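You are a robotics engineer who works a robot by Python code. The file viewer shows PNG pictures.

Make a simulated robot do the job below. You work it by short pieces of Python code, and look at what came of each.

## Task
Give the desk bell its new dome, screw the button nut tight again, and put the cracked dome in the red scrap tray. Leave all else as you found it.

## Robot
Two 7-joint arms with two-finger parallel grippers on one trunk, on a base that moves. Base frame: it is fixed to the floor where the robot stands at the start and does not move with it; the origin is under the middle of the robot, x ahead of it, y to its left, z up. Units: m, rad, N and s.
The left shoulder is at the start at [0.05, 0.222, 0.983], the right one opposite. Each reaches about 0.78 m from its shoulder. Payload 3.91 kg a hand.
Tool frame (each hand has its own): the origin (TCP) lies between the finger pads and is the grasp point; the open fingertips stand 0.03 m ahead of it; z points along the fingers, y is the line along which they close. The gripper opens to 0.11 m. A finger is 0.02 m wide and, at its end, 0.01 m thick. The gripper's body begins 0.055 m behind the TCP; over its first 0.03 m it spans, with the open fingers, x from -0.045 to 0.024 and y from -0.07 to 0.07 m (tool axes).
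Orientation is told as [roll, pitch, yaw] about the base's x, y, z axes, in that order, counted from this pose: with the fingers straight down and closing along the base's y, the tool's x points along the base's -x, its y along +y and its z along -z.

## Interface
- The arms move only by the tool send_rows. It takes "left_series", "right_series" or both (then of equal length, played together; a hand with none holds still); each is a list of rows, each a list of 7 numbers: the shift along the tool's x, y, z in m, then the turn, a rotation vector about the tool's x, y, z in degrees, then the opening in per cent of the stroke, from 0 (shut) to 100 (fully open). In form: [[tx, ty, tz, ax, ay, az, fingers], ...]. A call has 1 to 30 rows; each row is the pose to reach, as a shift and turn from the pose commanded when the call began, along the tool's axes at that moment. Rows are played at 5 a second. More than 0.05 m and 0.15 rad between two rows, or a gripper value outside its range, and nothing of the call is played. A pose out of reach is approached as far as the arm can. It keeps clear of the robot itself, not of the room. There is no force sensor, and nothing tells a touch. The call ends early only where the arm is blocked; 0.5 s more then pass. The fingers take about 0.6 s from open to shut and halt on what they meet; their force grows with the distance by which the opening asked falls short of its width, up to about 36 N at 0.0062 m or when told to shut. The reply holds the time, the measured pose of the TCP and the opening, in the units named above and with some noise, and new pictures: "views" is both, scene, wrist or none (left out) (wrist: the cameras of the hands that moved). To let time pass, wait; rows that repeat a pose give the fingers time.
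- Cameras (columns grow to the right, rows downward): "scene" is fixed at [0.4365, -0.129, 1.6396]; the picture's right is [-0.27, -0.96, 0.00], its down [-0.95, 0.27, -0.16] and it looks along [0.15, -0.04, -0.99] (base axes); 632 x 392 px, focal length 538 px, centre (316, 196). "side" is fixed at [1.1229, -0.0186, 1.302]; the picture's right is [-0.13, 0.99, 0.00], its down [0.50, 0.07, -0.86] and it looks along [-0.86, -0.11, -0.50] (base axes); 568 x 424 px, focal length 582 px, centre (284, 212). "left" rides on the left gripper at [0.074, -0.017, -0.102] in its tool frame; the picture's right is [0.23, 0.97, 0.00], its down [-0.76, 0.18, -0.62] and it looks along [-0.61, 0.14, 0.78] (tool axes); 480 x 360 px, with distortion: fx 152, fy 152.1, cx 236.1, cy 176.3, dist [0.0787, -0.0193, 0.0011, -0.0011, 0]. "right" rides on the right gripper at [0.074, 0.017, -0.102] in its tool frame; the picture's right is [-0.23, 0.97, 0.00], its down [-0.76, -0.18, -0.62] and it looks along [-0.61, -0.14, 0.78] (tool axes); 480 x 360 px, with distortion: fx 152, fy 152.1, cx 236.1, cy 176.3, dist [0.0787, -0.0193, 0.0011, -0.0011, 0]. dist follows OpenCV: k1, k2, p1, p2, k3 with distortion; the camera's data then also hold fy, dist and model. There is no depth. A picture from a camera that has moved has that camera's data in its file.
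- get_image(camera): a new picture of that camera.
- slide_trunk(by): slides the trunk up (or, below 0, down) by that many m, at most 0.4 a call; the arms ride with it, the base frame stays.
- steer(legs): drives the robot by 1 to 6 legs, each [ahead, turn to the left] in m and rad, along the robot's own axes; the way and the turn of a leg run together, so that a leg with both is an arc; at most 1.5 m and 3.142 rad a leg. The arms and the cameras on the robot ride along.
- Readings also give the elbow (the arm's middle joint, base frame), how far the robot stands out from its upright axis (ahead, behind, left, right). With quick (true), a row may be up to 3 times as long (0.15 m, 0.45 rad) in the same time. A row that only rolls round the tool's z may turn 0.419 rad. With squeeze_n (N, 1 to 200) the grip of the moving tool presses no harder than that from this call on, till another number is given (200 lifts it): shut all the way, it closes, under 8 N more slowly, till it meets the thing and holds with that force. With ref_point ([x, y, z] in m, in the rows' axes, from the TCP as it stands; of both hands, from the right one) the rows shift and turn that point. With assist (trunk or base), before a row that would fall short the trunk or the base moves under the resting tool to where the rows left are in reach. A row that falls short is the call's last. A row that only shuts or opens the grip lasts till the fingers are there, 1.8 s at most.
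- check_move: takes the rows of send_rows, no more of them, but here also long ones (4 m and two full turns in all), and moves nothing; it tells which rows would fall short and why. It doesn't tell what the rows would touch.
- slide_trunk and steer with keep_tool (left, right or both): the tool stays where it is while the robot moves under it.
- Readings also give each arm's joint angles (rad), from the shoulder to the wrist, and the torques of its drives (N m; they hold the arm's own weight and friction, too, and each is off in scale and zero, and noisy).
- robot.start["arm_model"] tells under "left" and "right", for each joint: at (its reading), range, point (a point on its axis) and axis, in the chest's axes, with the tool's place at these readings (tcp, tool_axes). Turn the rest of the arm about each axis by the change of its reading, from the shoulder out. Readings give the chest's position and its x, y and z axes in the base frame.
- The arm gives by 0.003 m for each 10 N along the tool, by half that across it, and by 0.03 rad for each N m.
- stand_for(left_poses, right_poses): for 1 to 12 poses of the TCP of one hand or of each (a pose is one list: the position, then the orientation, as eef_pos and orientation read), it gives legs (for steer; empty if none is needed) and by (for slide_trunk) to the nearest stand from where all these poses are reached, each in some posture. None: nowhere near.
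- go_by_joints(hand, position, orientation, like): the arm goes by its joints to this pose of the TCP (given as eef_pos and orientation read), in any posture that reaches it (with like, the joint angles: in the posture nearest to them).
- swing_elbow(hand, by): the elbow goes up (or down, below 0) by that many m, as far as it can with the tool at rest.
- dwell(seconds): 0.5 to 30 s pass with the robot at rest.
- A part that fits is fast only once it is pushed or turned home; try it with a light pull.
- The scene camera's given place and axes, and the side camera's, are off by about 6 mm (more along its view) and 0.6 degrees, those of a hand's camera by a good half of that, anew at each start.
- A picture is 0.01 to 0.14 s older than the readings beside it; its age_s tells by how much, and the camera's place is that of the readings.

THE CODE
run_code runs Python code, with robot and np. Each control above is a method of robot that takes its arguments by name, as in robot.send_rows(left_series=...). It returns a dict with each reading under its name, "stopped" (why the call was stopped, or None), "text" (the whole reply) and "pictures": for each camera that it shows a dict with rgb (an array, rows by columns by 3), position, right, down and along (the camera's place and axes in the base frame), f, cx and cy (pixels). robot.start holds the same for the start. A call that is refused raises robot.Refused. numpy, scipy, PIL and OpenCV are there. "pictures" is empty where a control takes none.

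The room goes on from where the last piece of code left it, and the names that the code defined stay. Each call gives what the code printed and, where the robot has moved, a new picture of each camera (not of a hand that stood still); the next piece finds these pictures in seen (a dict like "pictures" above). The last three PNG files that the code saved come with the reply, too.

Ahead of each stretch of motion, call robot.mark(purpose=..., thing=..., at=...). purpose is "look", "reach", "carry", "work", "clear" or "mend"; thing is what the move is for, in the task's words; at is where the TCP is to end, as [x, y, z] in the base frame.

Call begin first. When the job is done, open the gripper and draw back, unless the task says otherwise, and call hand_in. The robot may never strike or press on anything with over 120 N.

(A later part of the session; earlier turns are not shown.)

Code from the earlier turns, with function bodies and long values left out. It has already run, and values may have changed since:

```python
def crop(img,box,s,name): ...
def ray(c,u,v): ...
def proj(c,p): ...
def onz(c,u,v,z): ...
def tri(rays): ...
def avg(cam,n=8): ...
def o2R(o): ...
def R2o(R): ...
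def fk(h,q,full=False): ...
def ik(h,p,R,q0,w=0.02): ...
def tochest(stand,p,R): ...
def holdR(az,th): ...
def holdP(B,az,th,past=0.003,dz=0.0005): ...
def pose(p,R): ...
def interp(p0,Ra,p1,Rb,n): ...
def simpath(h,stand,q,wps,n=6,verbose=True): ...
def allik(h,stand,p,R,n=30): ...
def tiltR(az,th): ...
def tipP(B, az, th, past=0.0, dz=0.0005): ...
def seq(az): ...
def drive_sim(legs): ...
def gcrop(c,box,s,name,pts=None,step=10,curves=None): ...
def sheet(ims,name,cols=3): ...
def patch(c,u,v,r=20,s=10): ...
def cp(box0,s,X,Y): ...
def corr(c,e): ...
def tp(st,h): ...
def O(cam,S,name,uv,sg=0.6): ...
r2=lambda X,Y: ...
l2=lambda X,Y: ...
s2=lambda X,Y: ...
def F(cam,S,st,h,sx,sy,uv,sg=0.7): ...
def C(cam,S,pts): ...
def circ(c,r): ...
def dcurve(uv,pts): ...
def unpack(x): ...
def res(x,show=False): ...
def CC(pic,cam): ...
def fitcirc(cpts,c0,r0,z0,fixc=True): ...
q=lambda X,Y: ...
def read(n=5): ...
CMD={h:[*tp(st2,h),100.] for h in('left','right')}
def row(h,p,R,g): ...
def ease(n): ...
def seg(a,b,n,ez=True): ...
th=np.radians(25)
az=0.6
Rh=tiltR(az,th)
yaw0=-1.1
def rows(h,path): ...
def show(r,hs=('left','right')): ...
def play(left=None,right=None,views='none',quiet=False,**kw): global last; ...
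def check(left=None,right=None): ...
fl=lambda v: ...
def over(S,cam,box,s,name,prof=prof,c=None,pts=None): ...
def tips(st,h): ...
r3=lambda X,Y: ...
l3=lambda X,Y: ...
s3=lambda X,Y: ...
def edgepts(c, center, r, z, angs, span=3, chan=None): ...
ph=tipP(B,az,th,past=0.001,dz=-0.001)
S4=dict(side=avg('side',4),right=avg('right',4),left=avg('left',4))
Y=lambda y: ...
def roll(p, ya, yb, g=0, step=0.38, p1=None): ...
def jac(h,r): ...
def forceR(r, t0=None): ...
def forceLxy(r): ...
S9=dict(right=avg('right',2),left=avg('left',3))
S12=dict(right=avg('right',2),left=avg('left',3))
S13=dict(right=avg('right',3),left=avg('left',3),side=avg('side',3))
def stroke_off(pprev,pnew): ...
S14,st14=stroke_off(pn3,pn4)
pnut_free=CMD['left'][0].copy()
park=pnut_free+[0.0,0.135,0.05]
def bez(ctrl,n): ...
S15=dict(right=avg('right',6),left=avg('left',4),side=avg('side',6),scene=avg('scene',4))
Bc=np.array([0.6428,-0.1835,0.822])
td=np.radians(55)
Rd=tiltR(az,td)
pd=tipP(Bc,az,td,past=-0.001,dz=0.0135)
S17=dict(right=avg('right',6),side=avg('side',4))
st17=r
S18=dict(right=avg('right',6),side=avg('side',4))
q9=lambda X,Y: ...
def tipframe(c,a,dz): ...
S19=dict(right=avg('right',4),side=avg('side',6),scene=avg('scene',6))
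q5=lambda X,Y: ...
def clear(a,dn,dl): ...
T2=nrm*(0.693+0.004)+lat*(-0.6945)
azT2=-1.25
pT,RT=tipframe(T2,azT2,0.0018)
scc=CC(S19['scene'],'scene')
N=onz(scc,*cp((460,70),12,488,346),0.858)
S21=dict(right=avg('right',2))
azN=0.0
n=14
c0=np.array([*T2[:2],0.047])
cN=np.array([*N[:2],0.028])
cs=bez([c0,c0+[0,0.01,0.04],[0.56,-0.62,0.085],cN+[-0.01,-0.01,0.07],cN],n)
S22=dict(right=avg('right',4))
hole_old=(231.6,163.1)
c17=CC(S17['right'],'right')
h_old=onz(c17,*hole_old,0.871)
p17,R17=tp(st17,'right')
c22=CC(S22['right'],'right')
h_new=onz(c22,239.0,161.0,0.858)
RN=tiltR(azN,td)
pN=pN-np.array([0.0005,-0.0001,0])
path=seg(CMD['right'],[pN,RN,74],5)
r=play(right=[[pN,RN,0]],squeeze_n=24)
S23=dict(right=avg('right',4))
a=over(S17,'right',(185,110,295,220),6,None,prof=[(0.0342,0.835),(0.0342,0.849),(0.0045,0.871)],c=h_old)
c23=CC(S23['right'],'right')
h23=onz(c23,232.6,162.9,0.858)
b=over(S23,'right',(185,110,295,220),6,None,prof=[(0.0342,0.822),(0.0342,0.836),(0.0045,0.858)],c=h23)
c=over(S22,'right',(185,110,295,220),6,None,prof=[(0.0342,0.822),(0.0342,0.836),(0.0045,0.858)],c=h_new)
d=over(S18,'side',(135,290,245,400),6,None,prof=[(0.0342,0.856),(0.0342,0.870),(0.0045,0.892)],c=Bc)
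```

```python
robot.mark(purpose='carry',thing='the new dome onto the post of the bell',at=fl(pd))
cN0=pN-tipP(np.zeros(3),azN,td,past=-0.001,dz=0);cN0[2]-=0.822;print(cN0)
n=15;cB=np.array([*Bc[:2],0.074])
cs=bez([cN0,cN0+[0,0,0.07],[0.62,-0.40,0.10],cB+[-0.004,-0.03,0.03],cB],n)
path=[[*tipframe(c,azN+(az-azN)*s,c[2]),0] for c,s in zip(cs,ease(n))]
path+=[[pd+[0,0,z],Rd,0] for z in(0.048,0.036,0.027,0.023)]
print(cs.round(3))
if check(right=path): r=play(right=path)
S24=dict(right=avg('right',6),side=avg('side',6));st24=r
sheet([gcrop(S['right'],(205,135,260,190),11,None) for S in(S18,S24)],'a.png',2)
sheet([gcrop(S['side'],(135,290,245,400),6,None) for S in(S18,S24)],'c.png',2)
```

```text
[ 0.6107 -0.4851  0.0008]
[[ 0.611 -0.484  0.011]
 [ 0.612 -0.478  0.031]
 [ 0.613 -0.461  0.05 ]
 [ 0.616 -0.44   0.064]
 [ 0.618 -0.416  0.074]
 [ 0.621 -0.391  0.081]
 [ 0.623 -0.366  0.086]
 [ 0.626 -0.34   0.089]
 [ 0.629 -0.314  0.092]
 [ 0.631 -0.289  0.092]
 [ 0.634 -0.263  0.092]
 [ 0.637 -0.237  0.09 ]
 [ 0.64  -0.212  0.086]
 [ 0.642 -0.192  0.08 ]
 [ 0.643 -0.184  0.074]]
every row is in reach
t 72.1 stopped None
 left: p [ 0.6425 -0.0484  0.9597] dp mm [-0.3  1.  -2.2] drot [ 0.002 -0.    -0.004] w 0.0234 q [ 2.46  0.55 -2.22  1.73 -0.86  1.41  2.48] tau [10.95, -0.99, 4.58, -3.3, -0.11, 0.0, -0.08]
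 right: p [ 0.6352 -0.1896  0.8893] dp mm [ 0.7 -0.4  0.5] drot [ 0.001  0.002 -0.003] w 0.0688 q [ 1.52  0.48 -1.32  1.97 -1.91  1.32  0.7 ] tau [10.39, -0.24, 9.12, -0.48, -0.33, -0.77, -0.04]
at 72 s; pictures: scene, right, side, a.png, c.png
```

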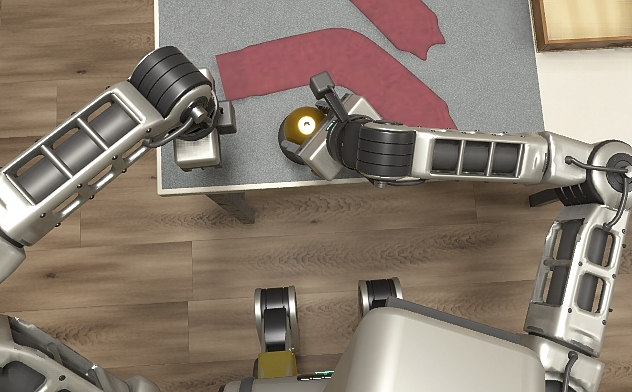

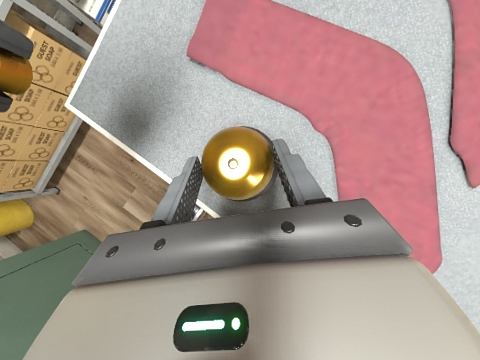

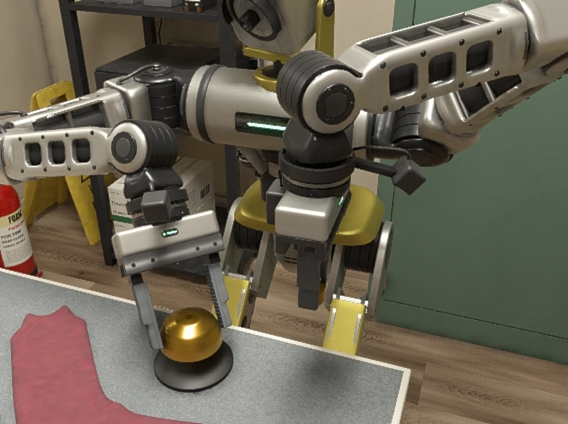

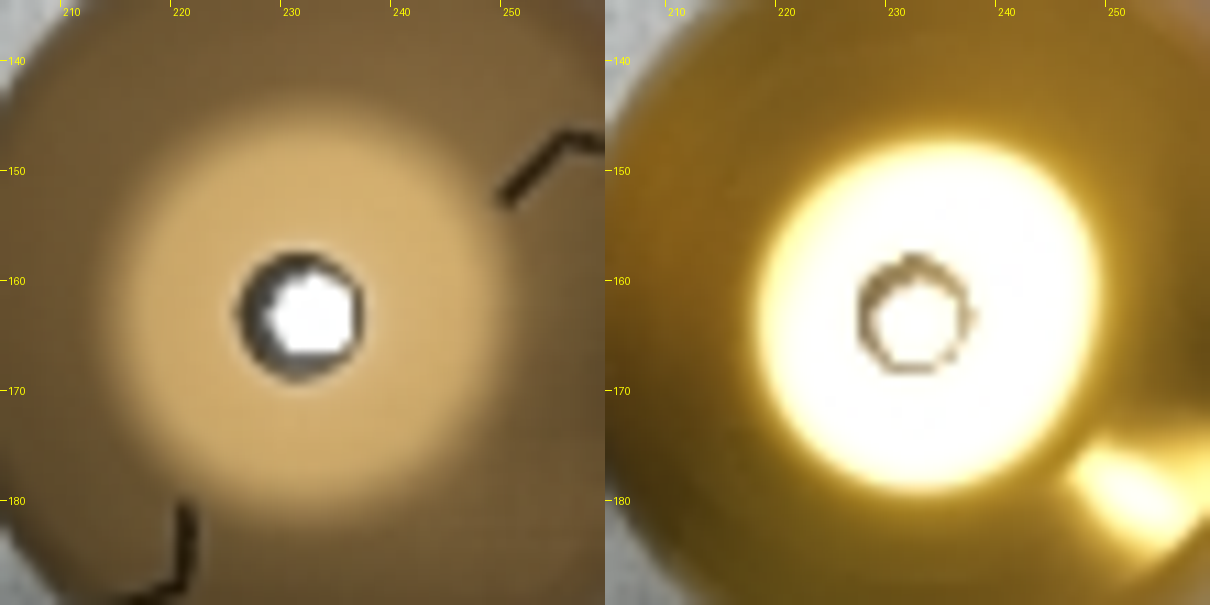

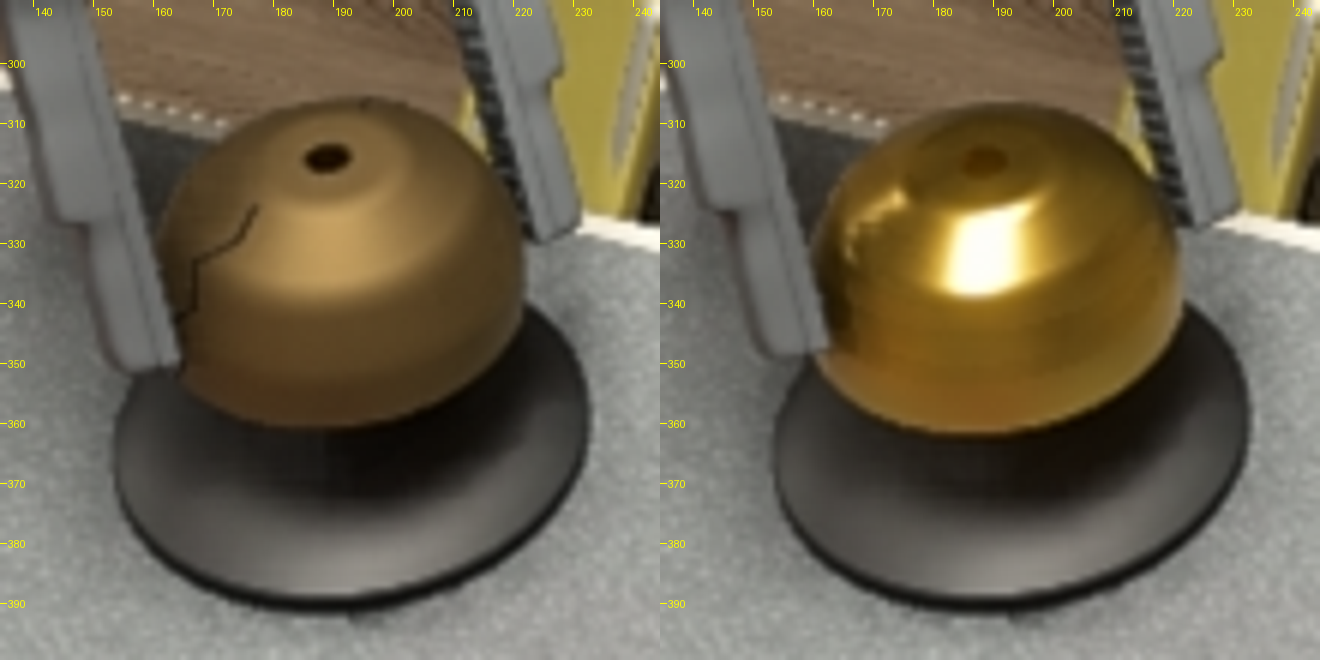

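```python
c24=CC(S24['right'],'right');sh=-0.00055*c24['right']+0.00045*c24['down'];sh[2]=0;print(sh)
pd2=pd+sh
r=play(right=[[pd2+[0,0,z],Rd,0] for z in(0.0215,0.019,0.016,0.013)])
S25=dict(right=avg('right',4),side=avg('side',4));st25=r
gcrop(S25['right'],(205,135,260,190),11,'a.png');gcrop(S25['side'],(135,290,245,400),8,'c.png');
```

```text
[-0.0006  0.0003  0.    ]
t 73.3 stopped None
 left: p [ 0.6425 -0.0484  0.9598] dp mm [-0.3  1.  -2.1] drot [ 0.002 -0.    -0.004] w 0.0234 q [ 2.47  0.55 -2.22  1.72 -0.85  1.42  2.47] tau [10.63, -1.19, 4.61, -3.26, -0.1, -0.01, -0.09]
 right: p [ 0.6342 -0.1893  0.8791] dp mm [ 0.3 -0.5  0.3] drot [ 0.001  0.003 -0.001] w 0.0688 q [ 1.53  0.48 -1.35  1.98 -1.91  1.3   0.72] tau [10.4, -0.18, 9.42, -0.68, -0.31, -0.73, -0.09]
at 73 s; pictures: scene, right, side, a.png, c.png
```

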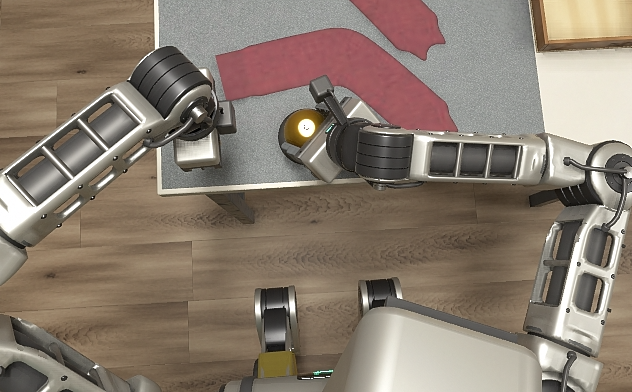

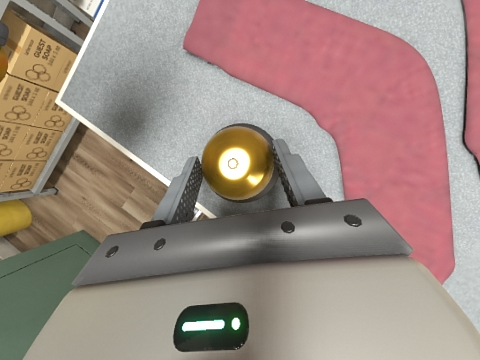

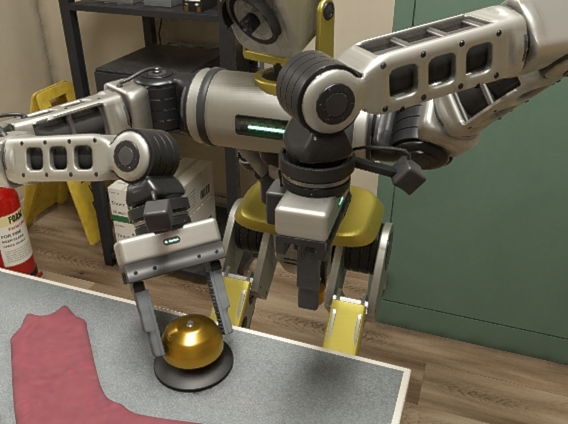

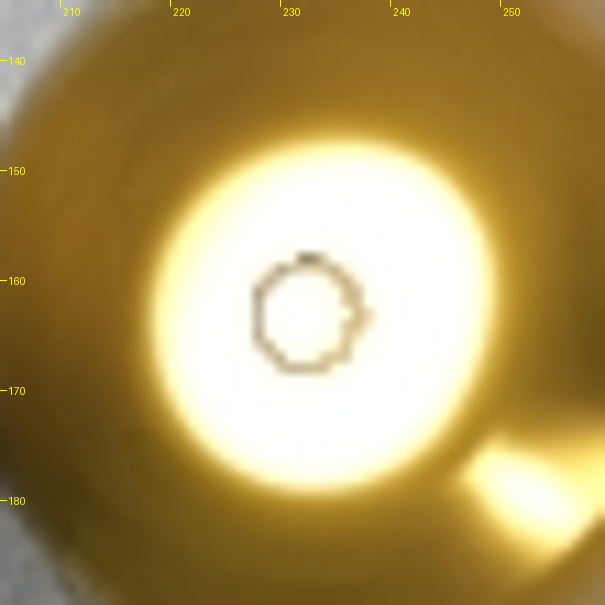

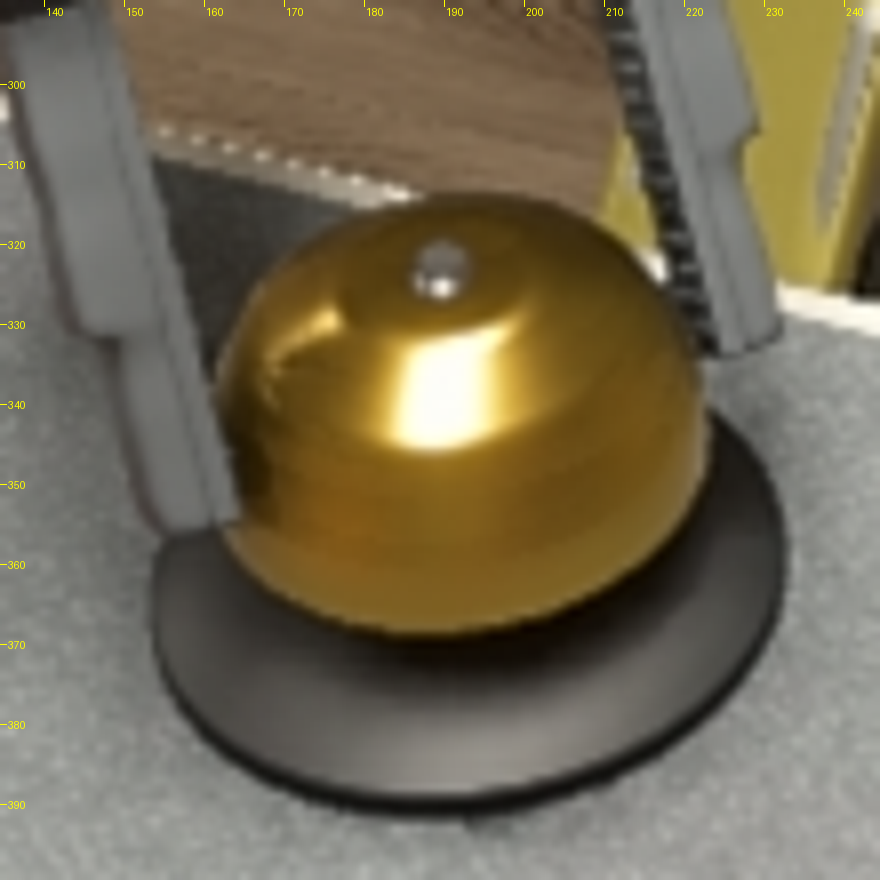

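```python
r=play(right=[[pd2+[0,0,z],Rd,0] for z in(0.0095,0.006,0.003,0.001)])
S26=dict(right=avg('right',4),side=avg('side',6));st26=r
sheet([gcrop(S['side'],(135,290,245,400),6,None) for S in(S17,S26)],'c.png',2)
sheet([gcrop(S['right'],(185,110,295,220),6,None) for S in(S17,S26)],'a.png',2)
```

```text
t 74.2 stopped None
 left: p [ 0.6423 -0.0483  0.9599] dp mm [-0.5  1.1 -2. ] drot [ 0.002 -0.    -0.004] w 0.0234 q [ 2.47  0.55 -2.22  1.72 -0.85  1.42  2.47] tau [10.93, -0.92, 4.58, -3.17, -0.12, -0.07, -0.07]
 right: p [ 0.6336 -0.1887  0.8707] dp mm [-0.3  0.1  3.9] drot [ 0.004 -0.003 -0.   ] w 0.0688 q [ 1.52  0.48 -1.36  1.98 -1.94  1.28  0.72] tau [8.52, -0.08, 6.37, -0.55, 0.03, 0.13, -0.08]
at 74 s; pictures: scene, right, side, c.png, a.png
```

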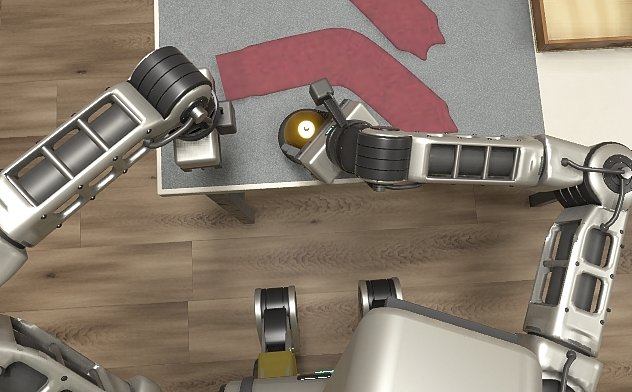

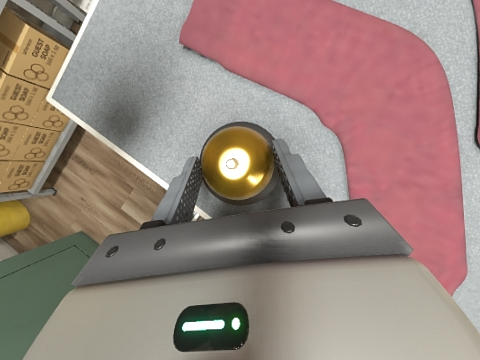

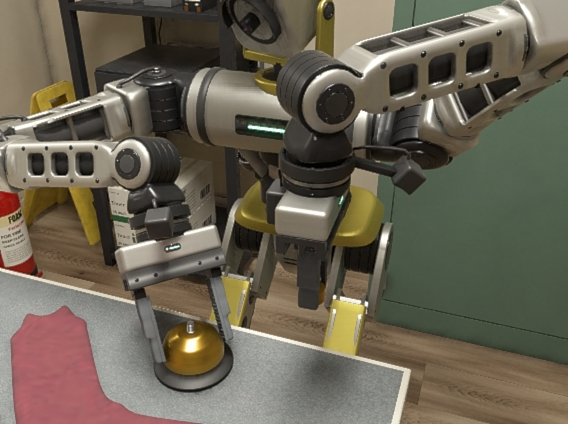

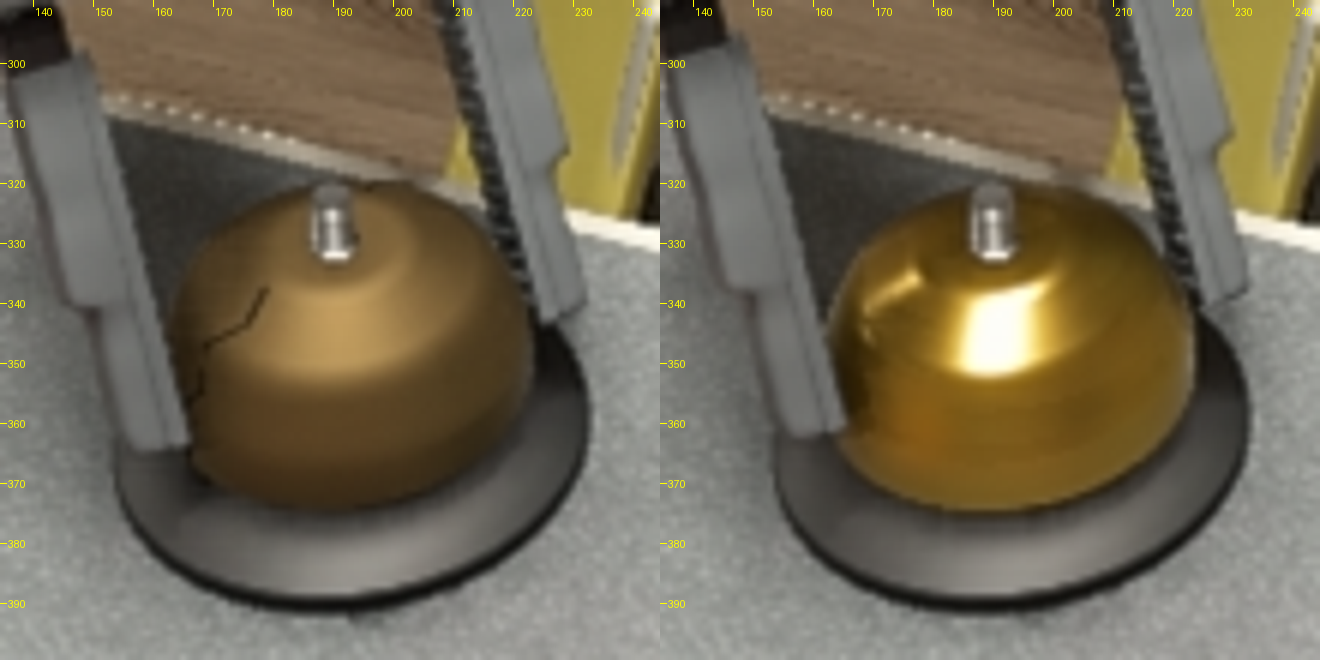

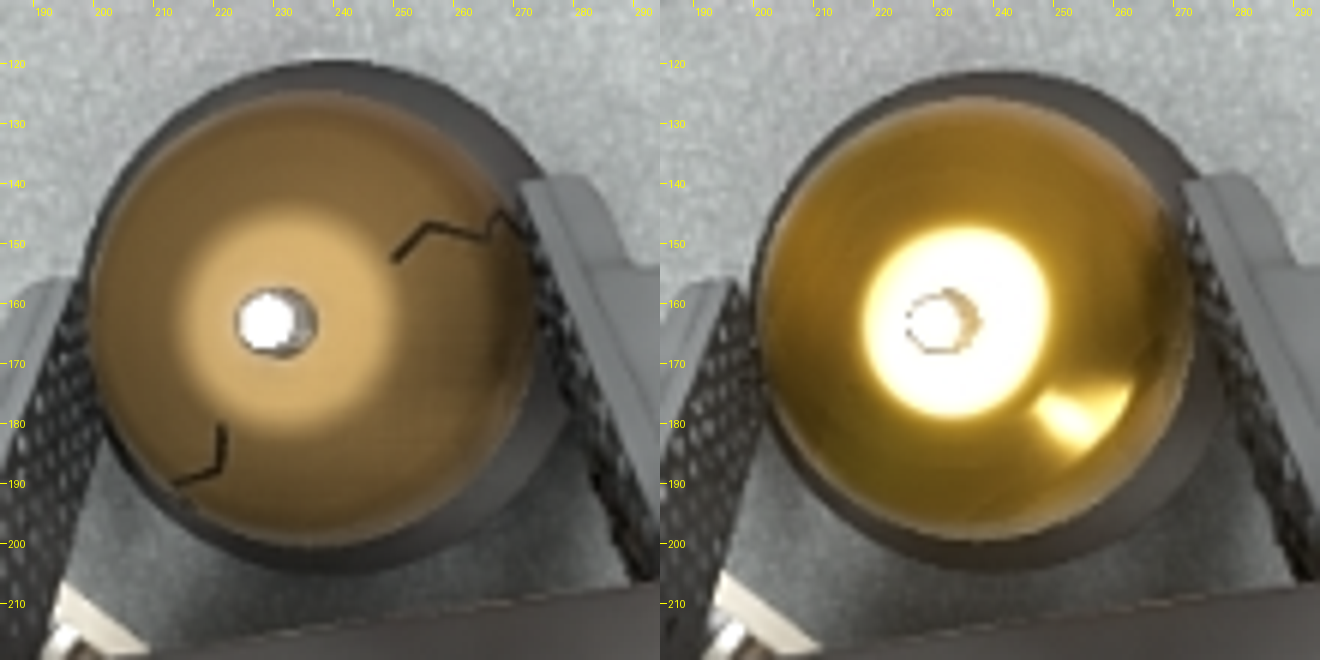

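```python
robot.mark(purpose='clear',thing='the new dome',at=fl(pd2+[0,0,0.004]))
r=play(right=[[pd2+[0,0,0.004],Rd,0],[pd2+[0,0,0.004],Rd,74]],quiet=True)
robot.mark(purpose='carry',thing="the button nut back over the post, while the right hand steadies the bell's base",at=fl(pnut_free+[0,0,0.011]))
Rp=[]
for s in ease(8):
    t_=td+(th-td)*s
    Rp.append([tipP(Bc,az,t_,past=-0.001+0.002*s,dz=0.0175-0.0185*max(0,(s-0.35)/0.65)),tiltR(az,t_),min(94,78+60*s)])
Rp[-1][0]=ph;Rp+=[[ph,Rh,92]]
p1=pnut_free+[0,0,0.011]
Lp=[[park,Y(4.55),0]]*3+[[p,Y(4.55),0] for p in bez([park,p1+[0,0.03,0.039],p1+[0,0,0.039],p1],9)]
if check(Lp,Rp):
    r=play(Lp,Rp,squeeze_n=200)
    r=play(right=[[ph,Rh,0]])
S27=dict(right=avg('right',6),side=avg('side',6),left=avg('left',4));st27=r
sheet([gcrop(S['right'],(170,40,300,220),5,None) for S in(S14,S27)],'a.png',2)
sheet([gcrop(S['side'],(135,280,245,400),6,None) for S in(S14,S27)],'c.png',2)
sheet([gcrop(S['left'],(190,85,280,195),7,None) for S in(S14,S27)],'b.png',2)
```

```text
every row is in reach
t 77.8 stopped None
 left: p [ 0.6431 -0.1841  0.9197] dp mm [ 0.3  0.3 -3.2] drot [ 0.002 -0.    -0.004] w 0.0234 q [ 2.28  0.16 -2.13  1.47 -0.8   1.32  2.6 ] tau [12.81, 2.49, 4.34, -3.76, -0.09, 0.09, -0.11]
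 right: p [ 0.6254 -0.1956  0.8433] dp mm [0.9 0.2 0.6] drot [ 0.003 -0.002 -0.001] w 0.1015 q [ 1.15  0.71 -1.38  2.25 -2.73  0.88  0.97] tau [9.33, -0.13, 8.28, 1.35, -0.37, -0.67, -0.09]
t 78.7 stopped None
 left: p [ 0.6431 -0.1842  0.9195] dp mm [ 0.3  0.2 -3.4] drot [ 0.002 -0.    -0.004] w 0.0234 q [ 2.28  0.16 -2.13  1.47 -0.8   1.32  2.61] tau [12.89, 2.14, 4.24, -3.61, -0.11, 0.0, -0.08]
 right: p [ 0.6254 -0.1956  0.8433] dp mm [0.9 0.2 0.6] drot [ 0.005 -0.004 -0.001] w 0.0902 q [ 1.15  0.71 -1.38  2.25 -2.73  0.88  0.97] tau [9.13, -0.31, 8.32, 1.15, -0.37, -0.65, -0.06]
at 79 s; pictures: scene, right, left, side, a.png, c.png, b.png
```

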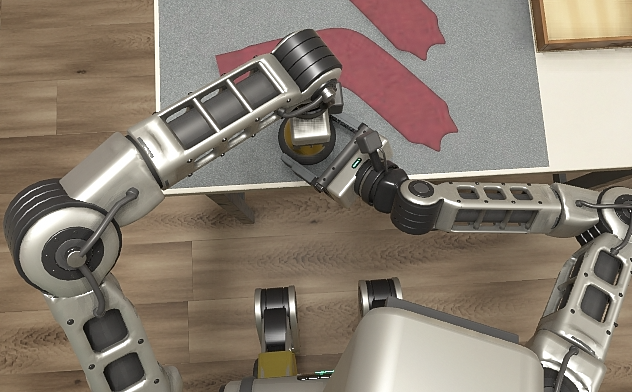

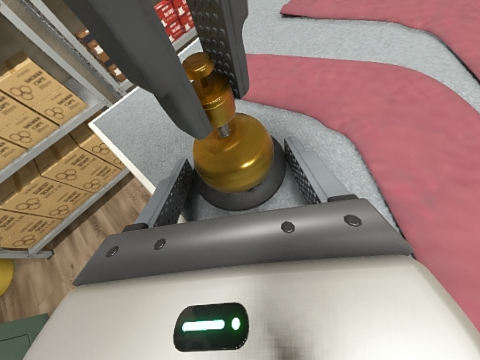

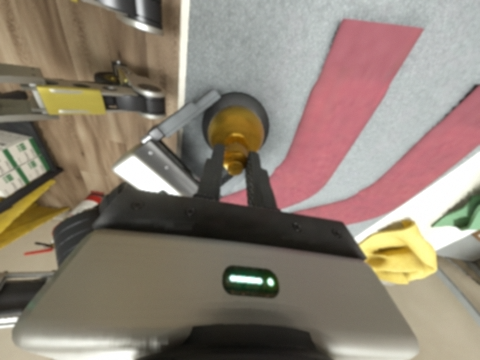

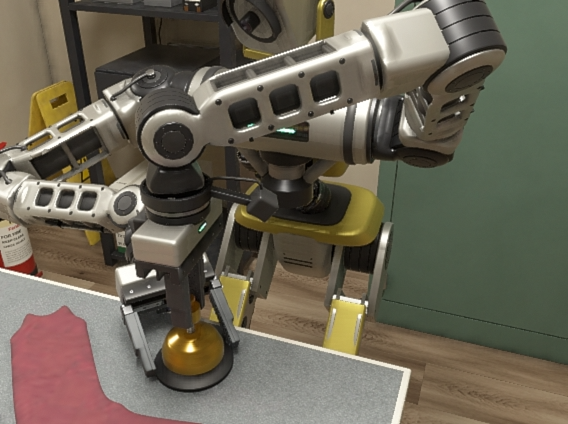

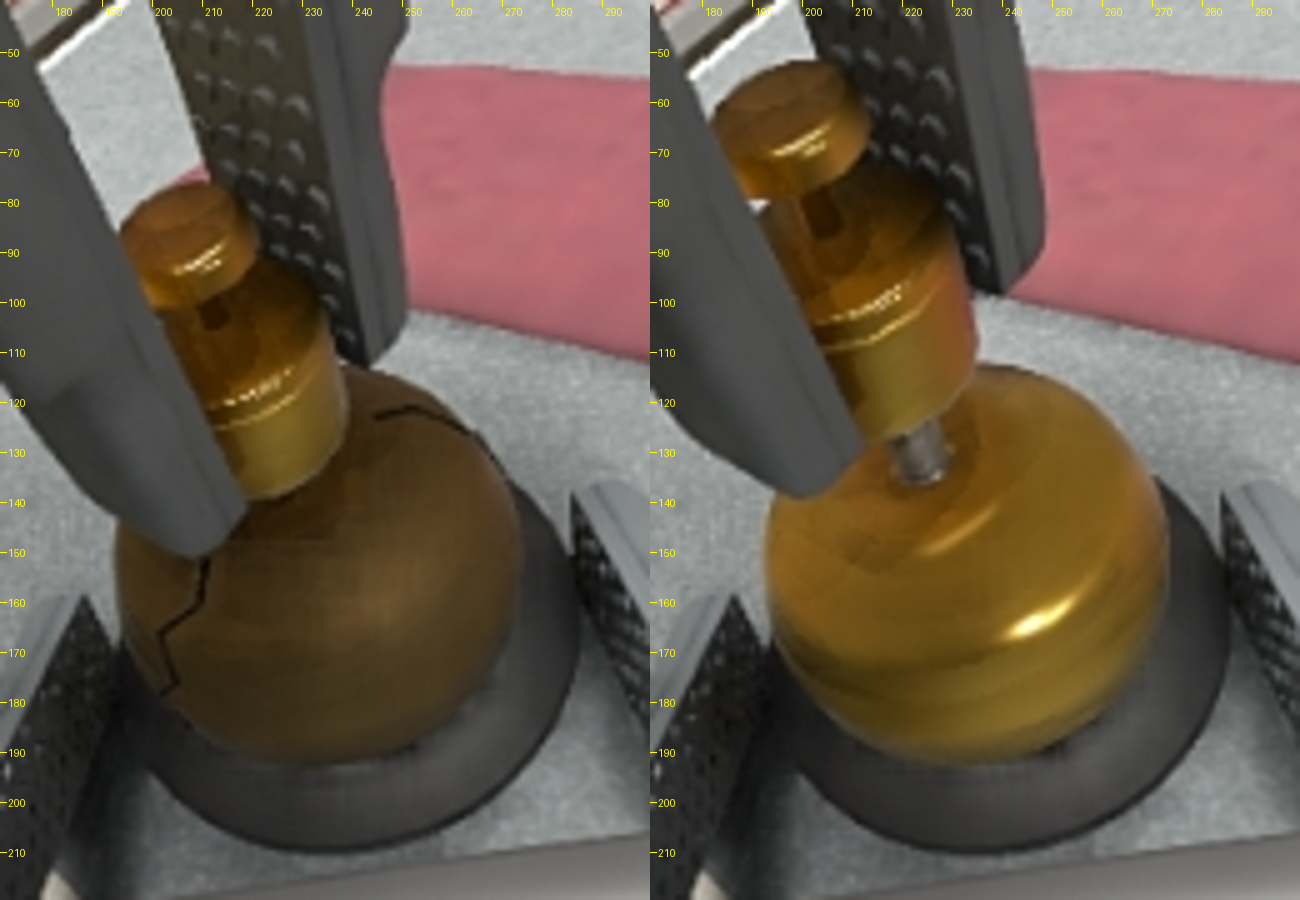

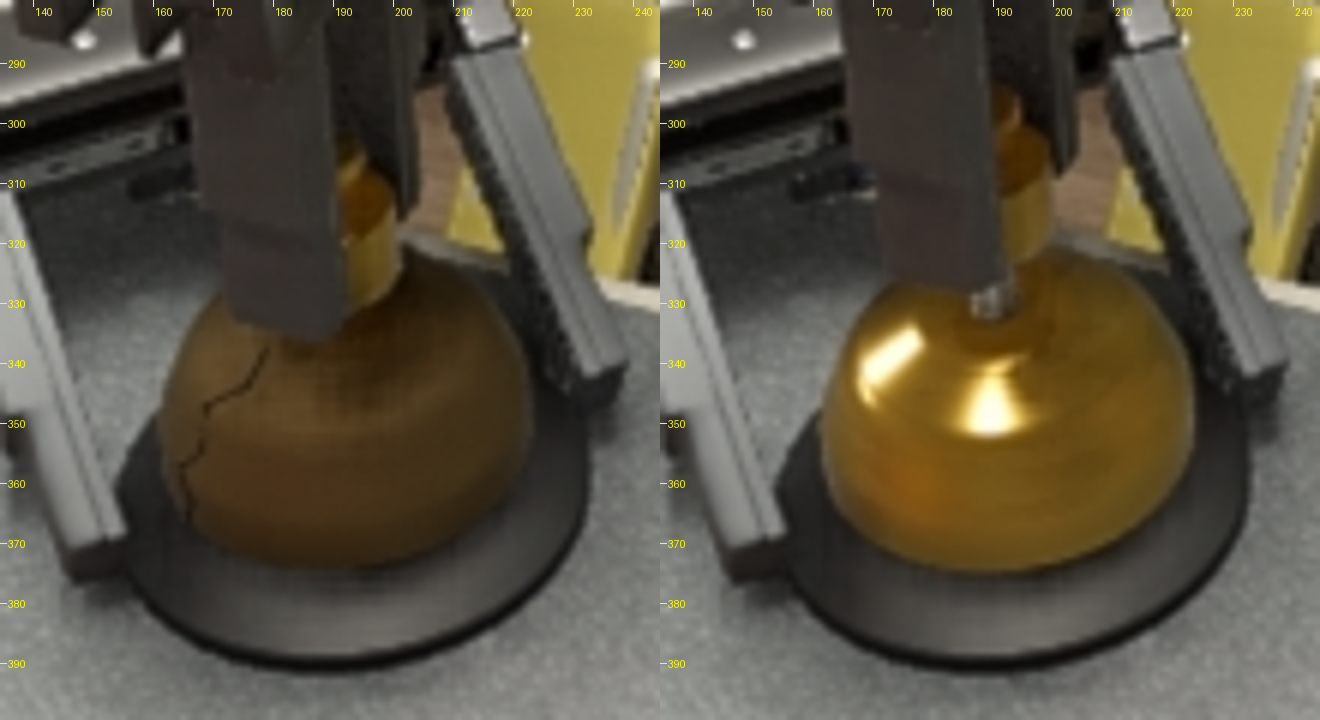

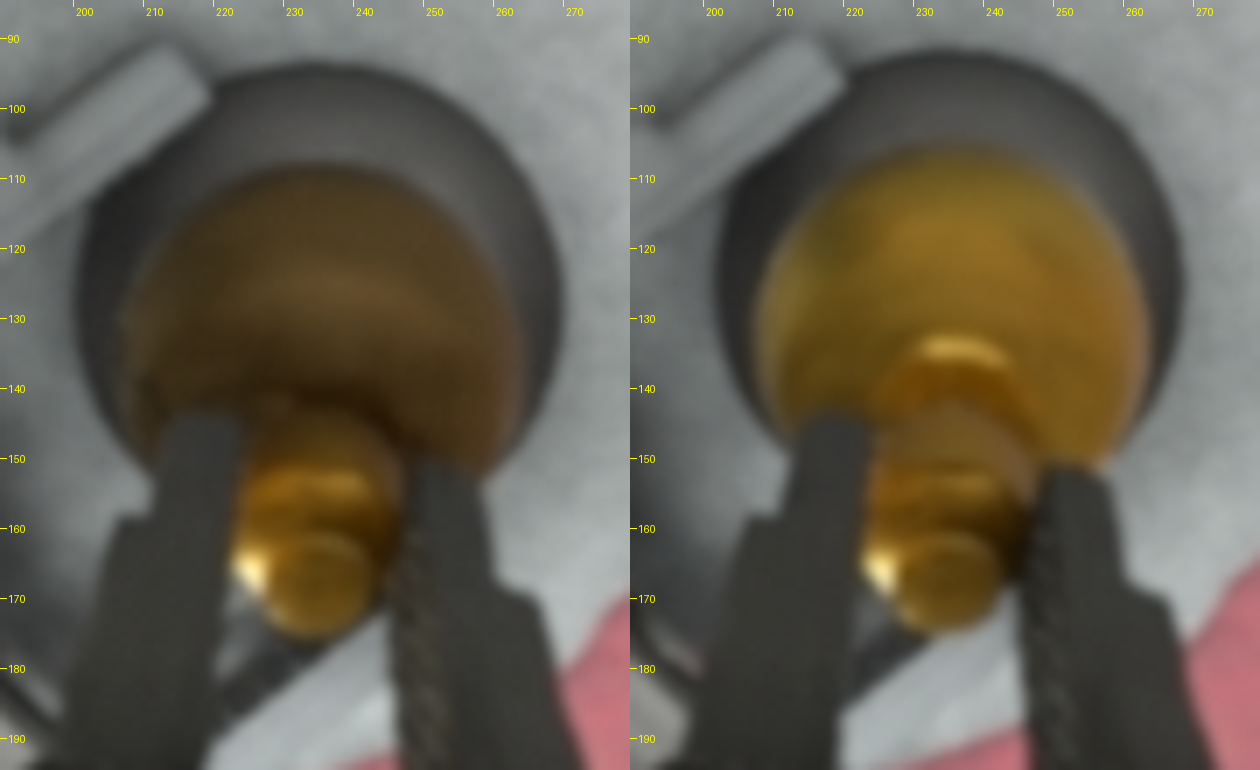

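```python
cR=CC(S15['right'],'right');cS=CC(S15['side'],'side')
pt,e_=tri([ray(cR,*cp((180,90),8,317,236)),ray(cS,*cp((130,300),9,543,200))]);print('post top',pt,e_)
pb,e_=tri([ray(cR,*cp((180,90),8,359,340)),ray(cS,*cp((130,300),9,547,277))]);print('post base',pb,e_)
axis=(pt+pb)/2
ims=[]
for S,dz in((S13,0.0038),(S14,0.008),(S27,0.018)):
    pr=[(0.012,0.871+dz),(0.012,0.884+dz),(0.007,0.898+dz)]
    ims.append(gcrop(S['right'],(175,45,250,150),7,None,curves=[proj(cR,circ([*axis[:2],z],r_)) for r_,z in pr]))
sheet(ims,'a.png',3)
ims=[]
for S,dz in((S13,0.0038),(S14,0.008),(S27,0.018)):
    pr=[(0.012,0.871+dz),(0.012,0.884+dz),(0.007,0.898+dz)]
    ims.append(gcrop(S['side'],(170,285,210,345),12,None,curves=[proj(cS,circ([*axis[:2],z],r_)) for r_,z in pr]))
sheet(ims,'c.png',3)
```

```text
post top [ 0.6424 -0.1831  0.8827] [np.float64(0.0002410556721055179), np.float64(0.00024105567210567166)]
post base [ 0.6425 -0.1833  0.8706] [np.float64(0.00044483461395802154), np.float64(0.0004448346139580679)]
at 79 s; pictures: a.png, c.png
```

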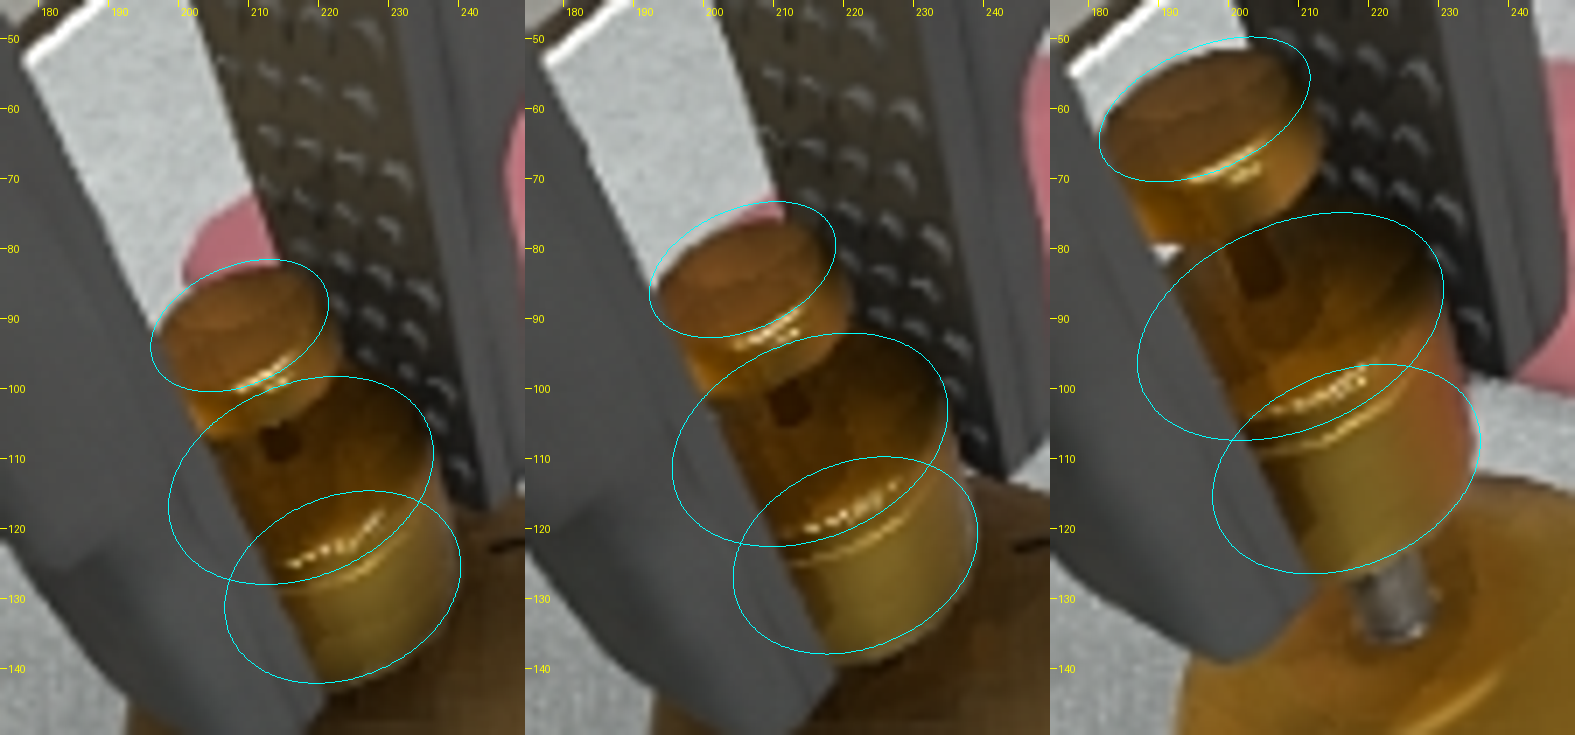

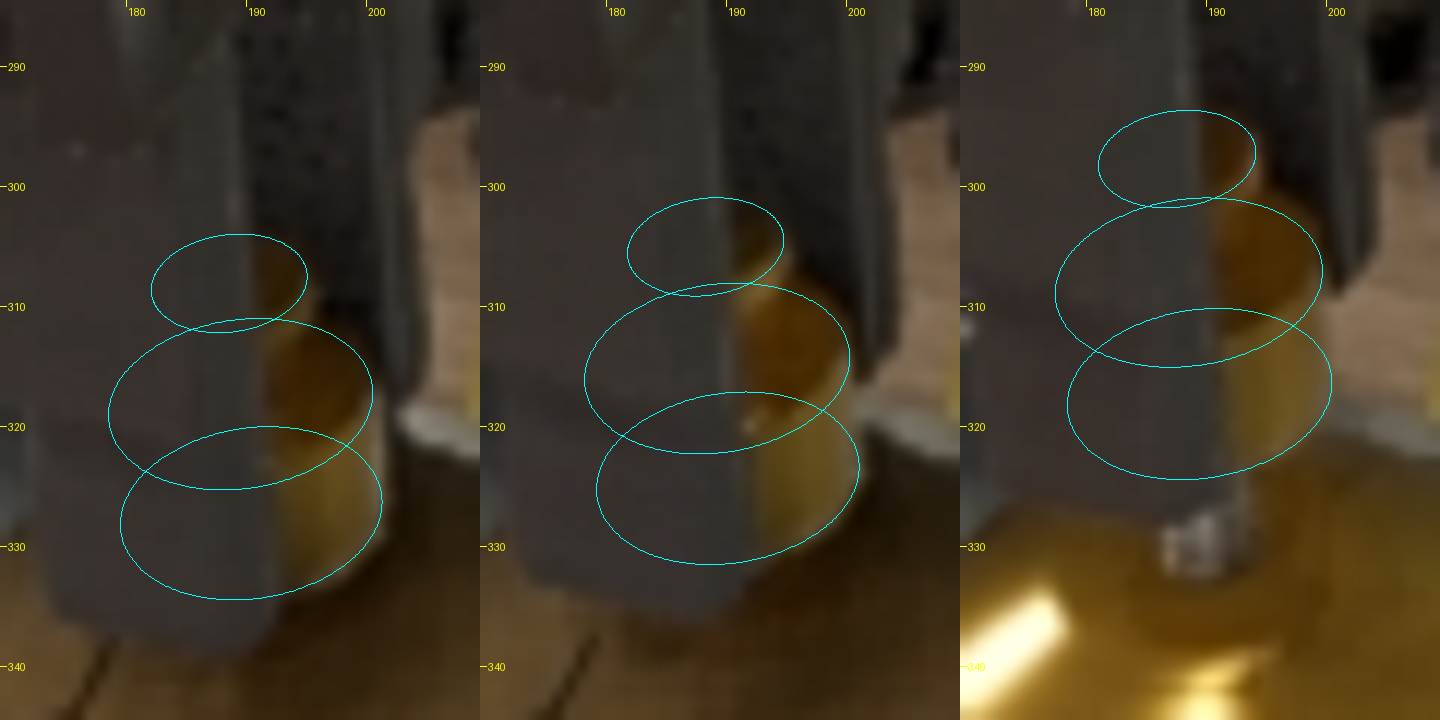

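```python
ps=CMD['left'][0]+[0.0001,0.0003,0];zt0=ps[2]
robot.mark(purpose='work',thing='screw the button nut tight',at=fl(ps-[0,0,0.016]))
r=play([[ps-[0,0,z],Y(4.55),0] for z in(0.002,0.005,0.008,0.011,0.014,0.016)])
print(forceR(r).round(1),forceLxy(r).round(1))
S28=dict(right=avg('right',4));st28=r
sheet([gcrop(S['right'],(175,60,260,160),6,None) for S in(S13,S28,S14)],'a.png',3)
```

```text
t 80.2 stopped None
 left: p [ 0.6429 -0.1827  0.9063] dp mm [-0.   1.4 -0.6] drot [ 0.002 -0.    -0.004] w 0.0234 q [ 2.26  0.16 -2.15  1.49 -0.82  1.28  2.62] tau [11.27, 1.59, 3.64, -3.21, -0.22, -0.03, -0.06]
 right: p [ 0.6253 -0.1954  0.8433] dp mm [0.8 0.4 0.6] drot [ 0.005 -0.004  0.001] w 0.0902 q [ 1.15  0.71 -1.38  2.25 -2.73  0.88  0.97] tau [8.62, -0.13, 8.48, 1.21, -0.54, -0.74, -0.08]
[ 2.1  1.2 -0.3] [0.9 0. ]
at 80 s; pictures: scene, left, side, a.png
```

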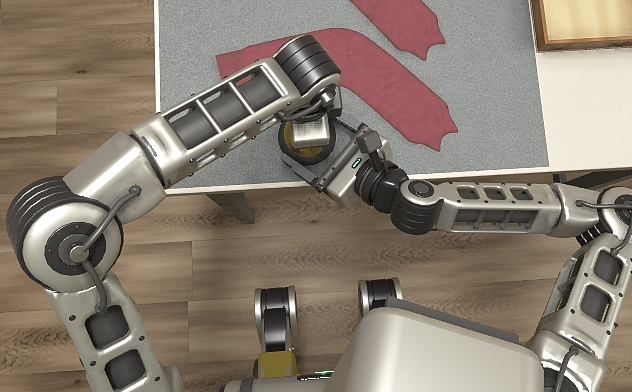

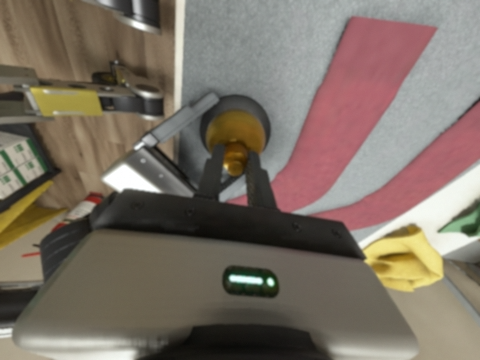

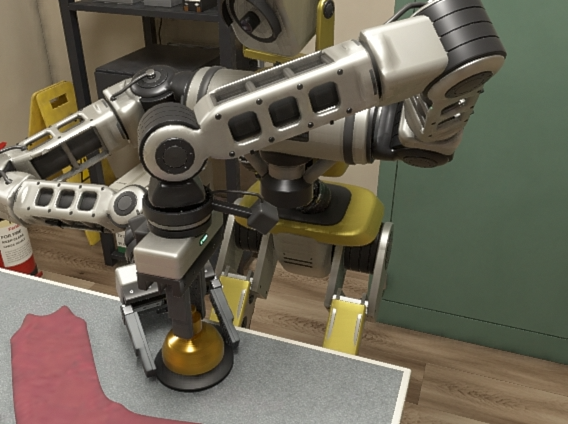

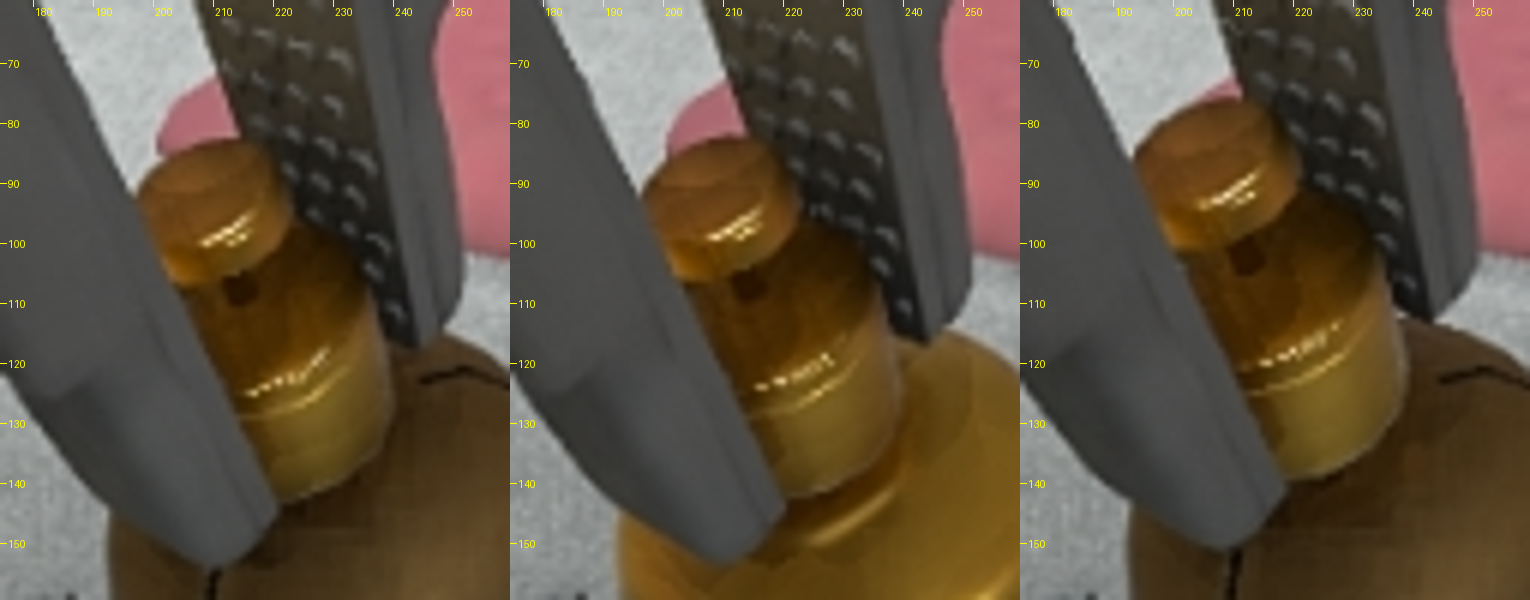

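```python
q1=CMD['left'][0]+[0,-0.0002,-0.0010]
r=play(roll(q1,4.55,yaw0,step=0.33))
print(forceR(r).round(1),forceLxy(r).round(1))
S29=dict(right=avg('right',4),side=avg('side',4),left=avg('left',3));st29=r
sheet([gcrop(S['right'],(190,70,260,160),6,None) for S in(S9,S29,S12)],'a.png',3)
sheet([gcrop(S['side'],(160,290,225,360),8,None) for S in(S4,S29)],'c.png',2)
```

```text
t 84.4 stopped None
 left: p [ 0.6443 -0.1842  0.9044] dp mm [ 1.4  0.1 -1.5] drot [-0.003 -0.    -0.001] w 0.0234 q [ 1.82  0.28 -1.53  1.49 -1.34  1.69 -2.82] tau [12.11, 0.48, 5.06, -0.65, -0.18, 0.08, -0.13]
 right: p [ 0.6253 -0.1955  0.8434] dp mm [0.8 0.3 0.7] drot [ 0.003 -0.002 -0.001] w 0.0902 q [ 1.15  0.71 -1.38  2.25 -2.72  0.88  0.97] tau [9.32, -0.02, 8.54, 1.56, -0.47, -0.68, -0.06]
[0.4 0.  0.4] [0.5 0.4]
at 84 s; pictures: scene, left, side, a.png, c.png
```

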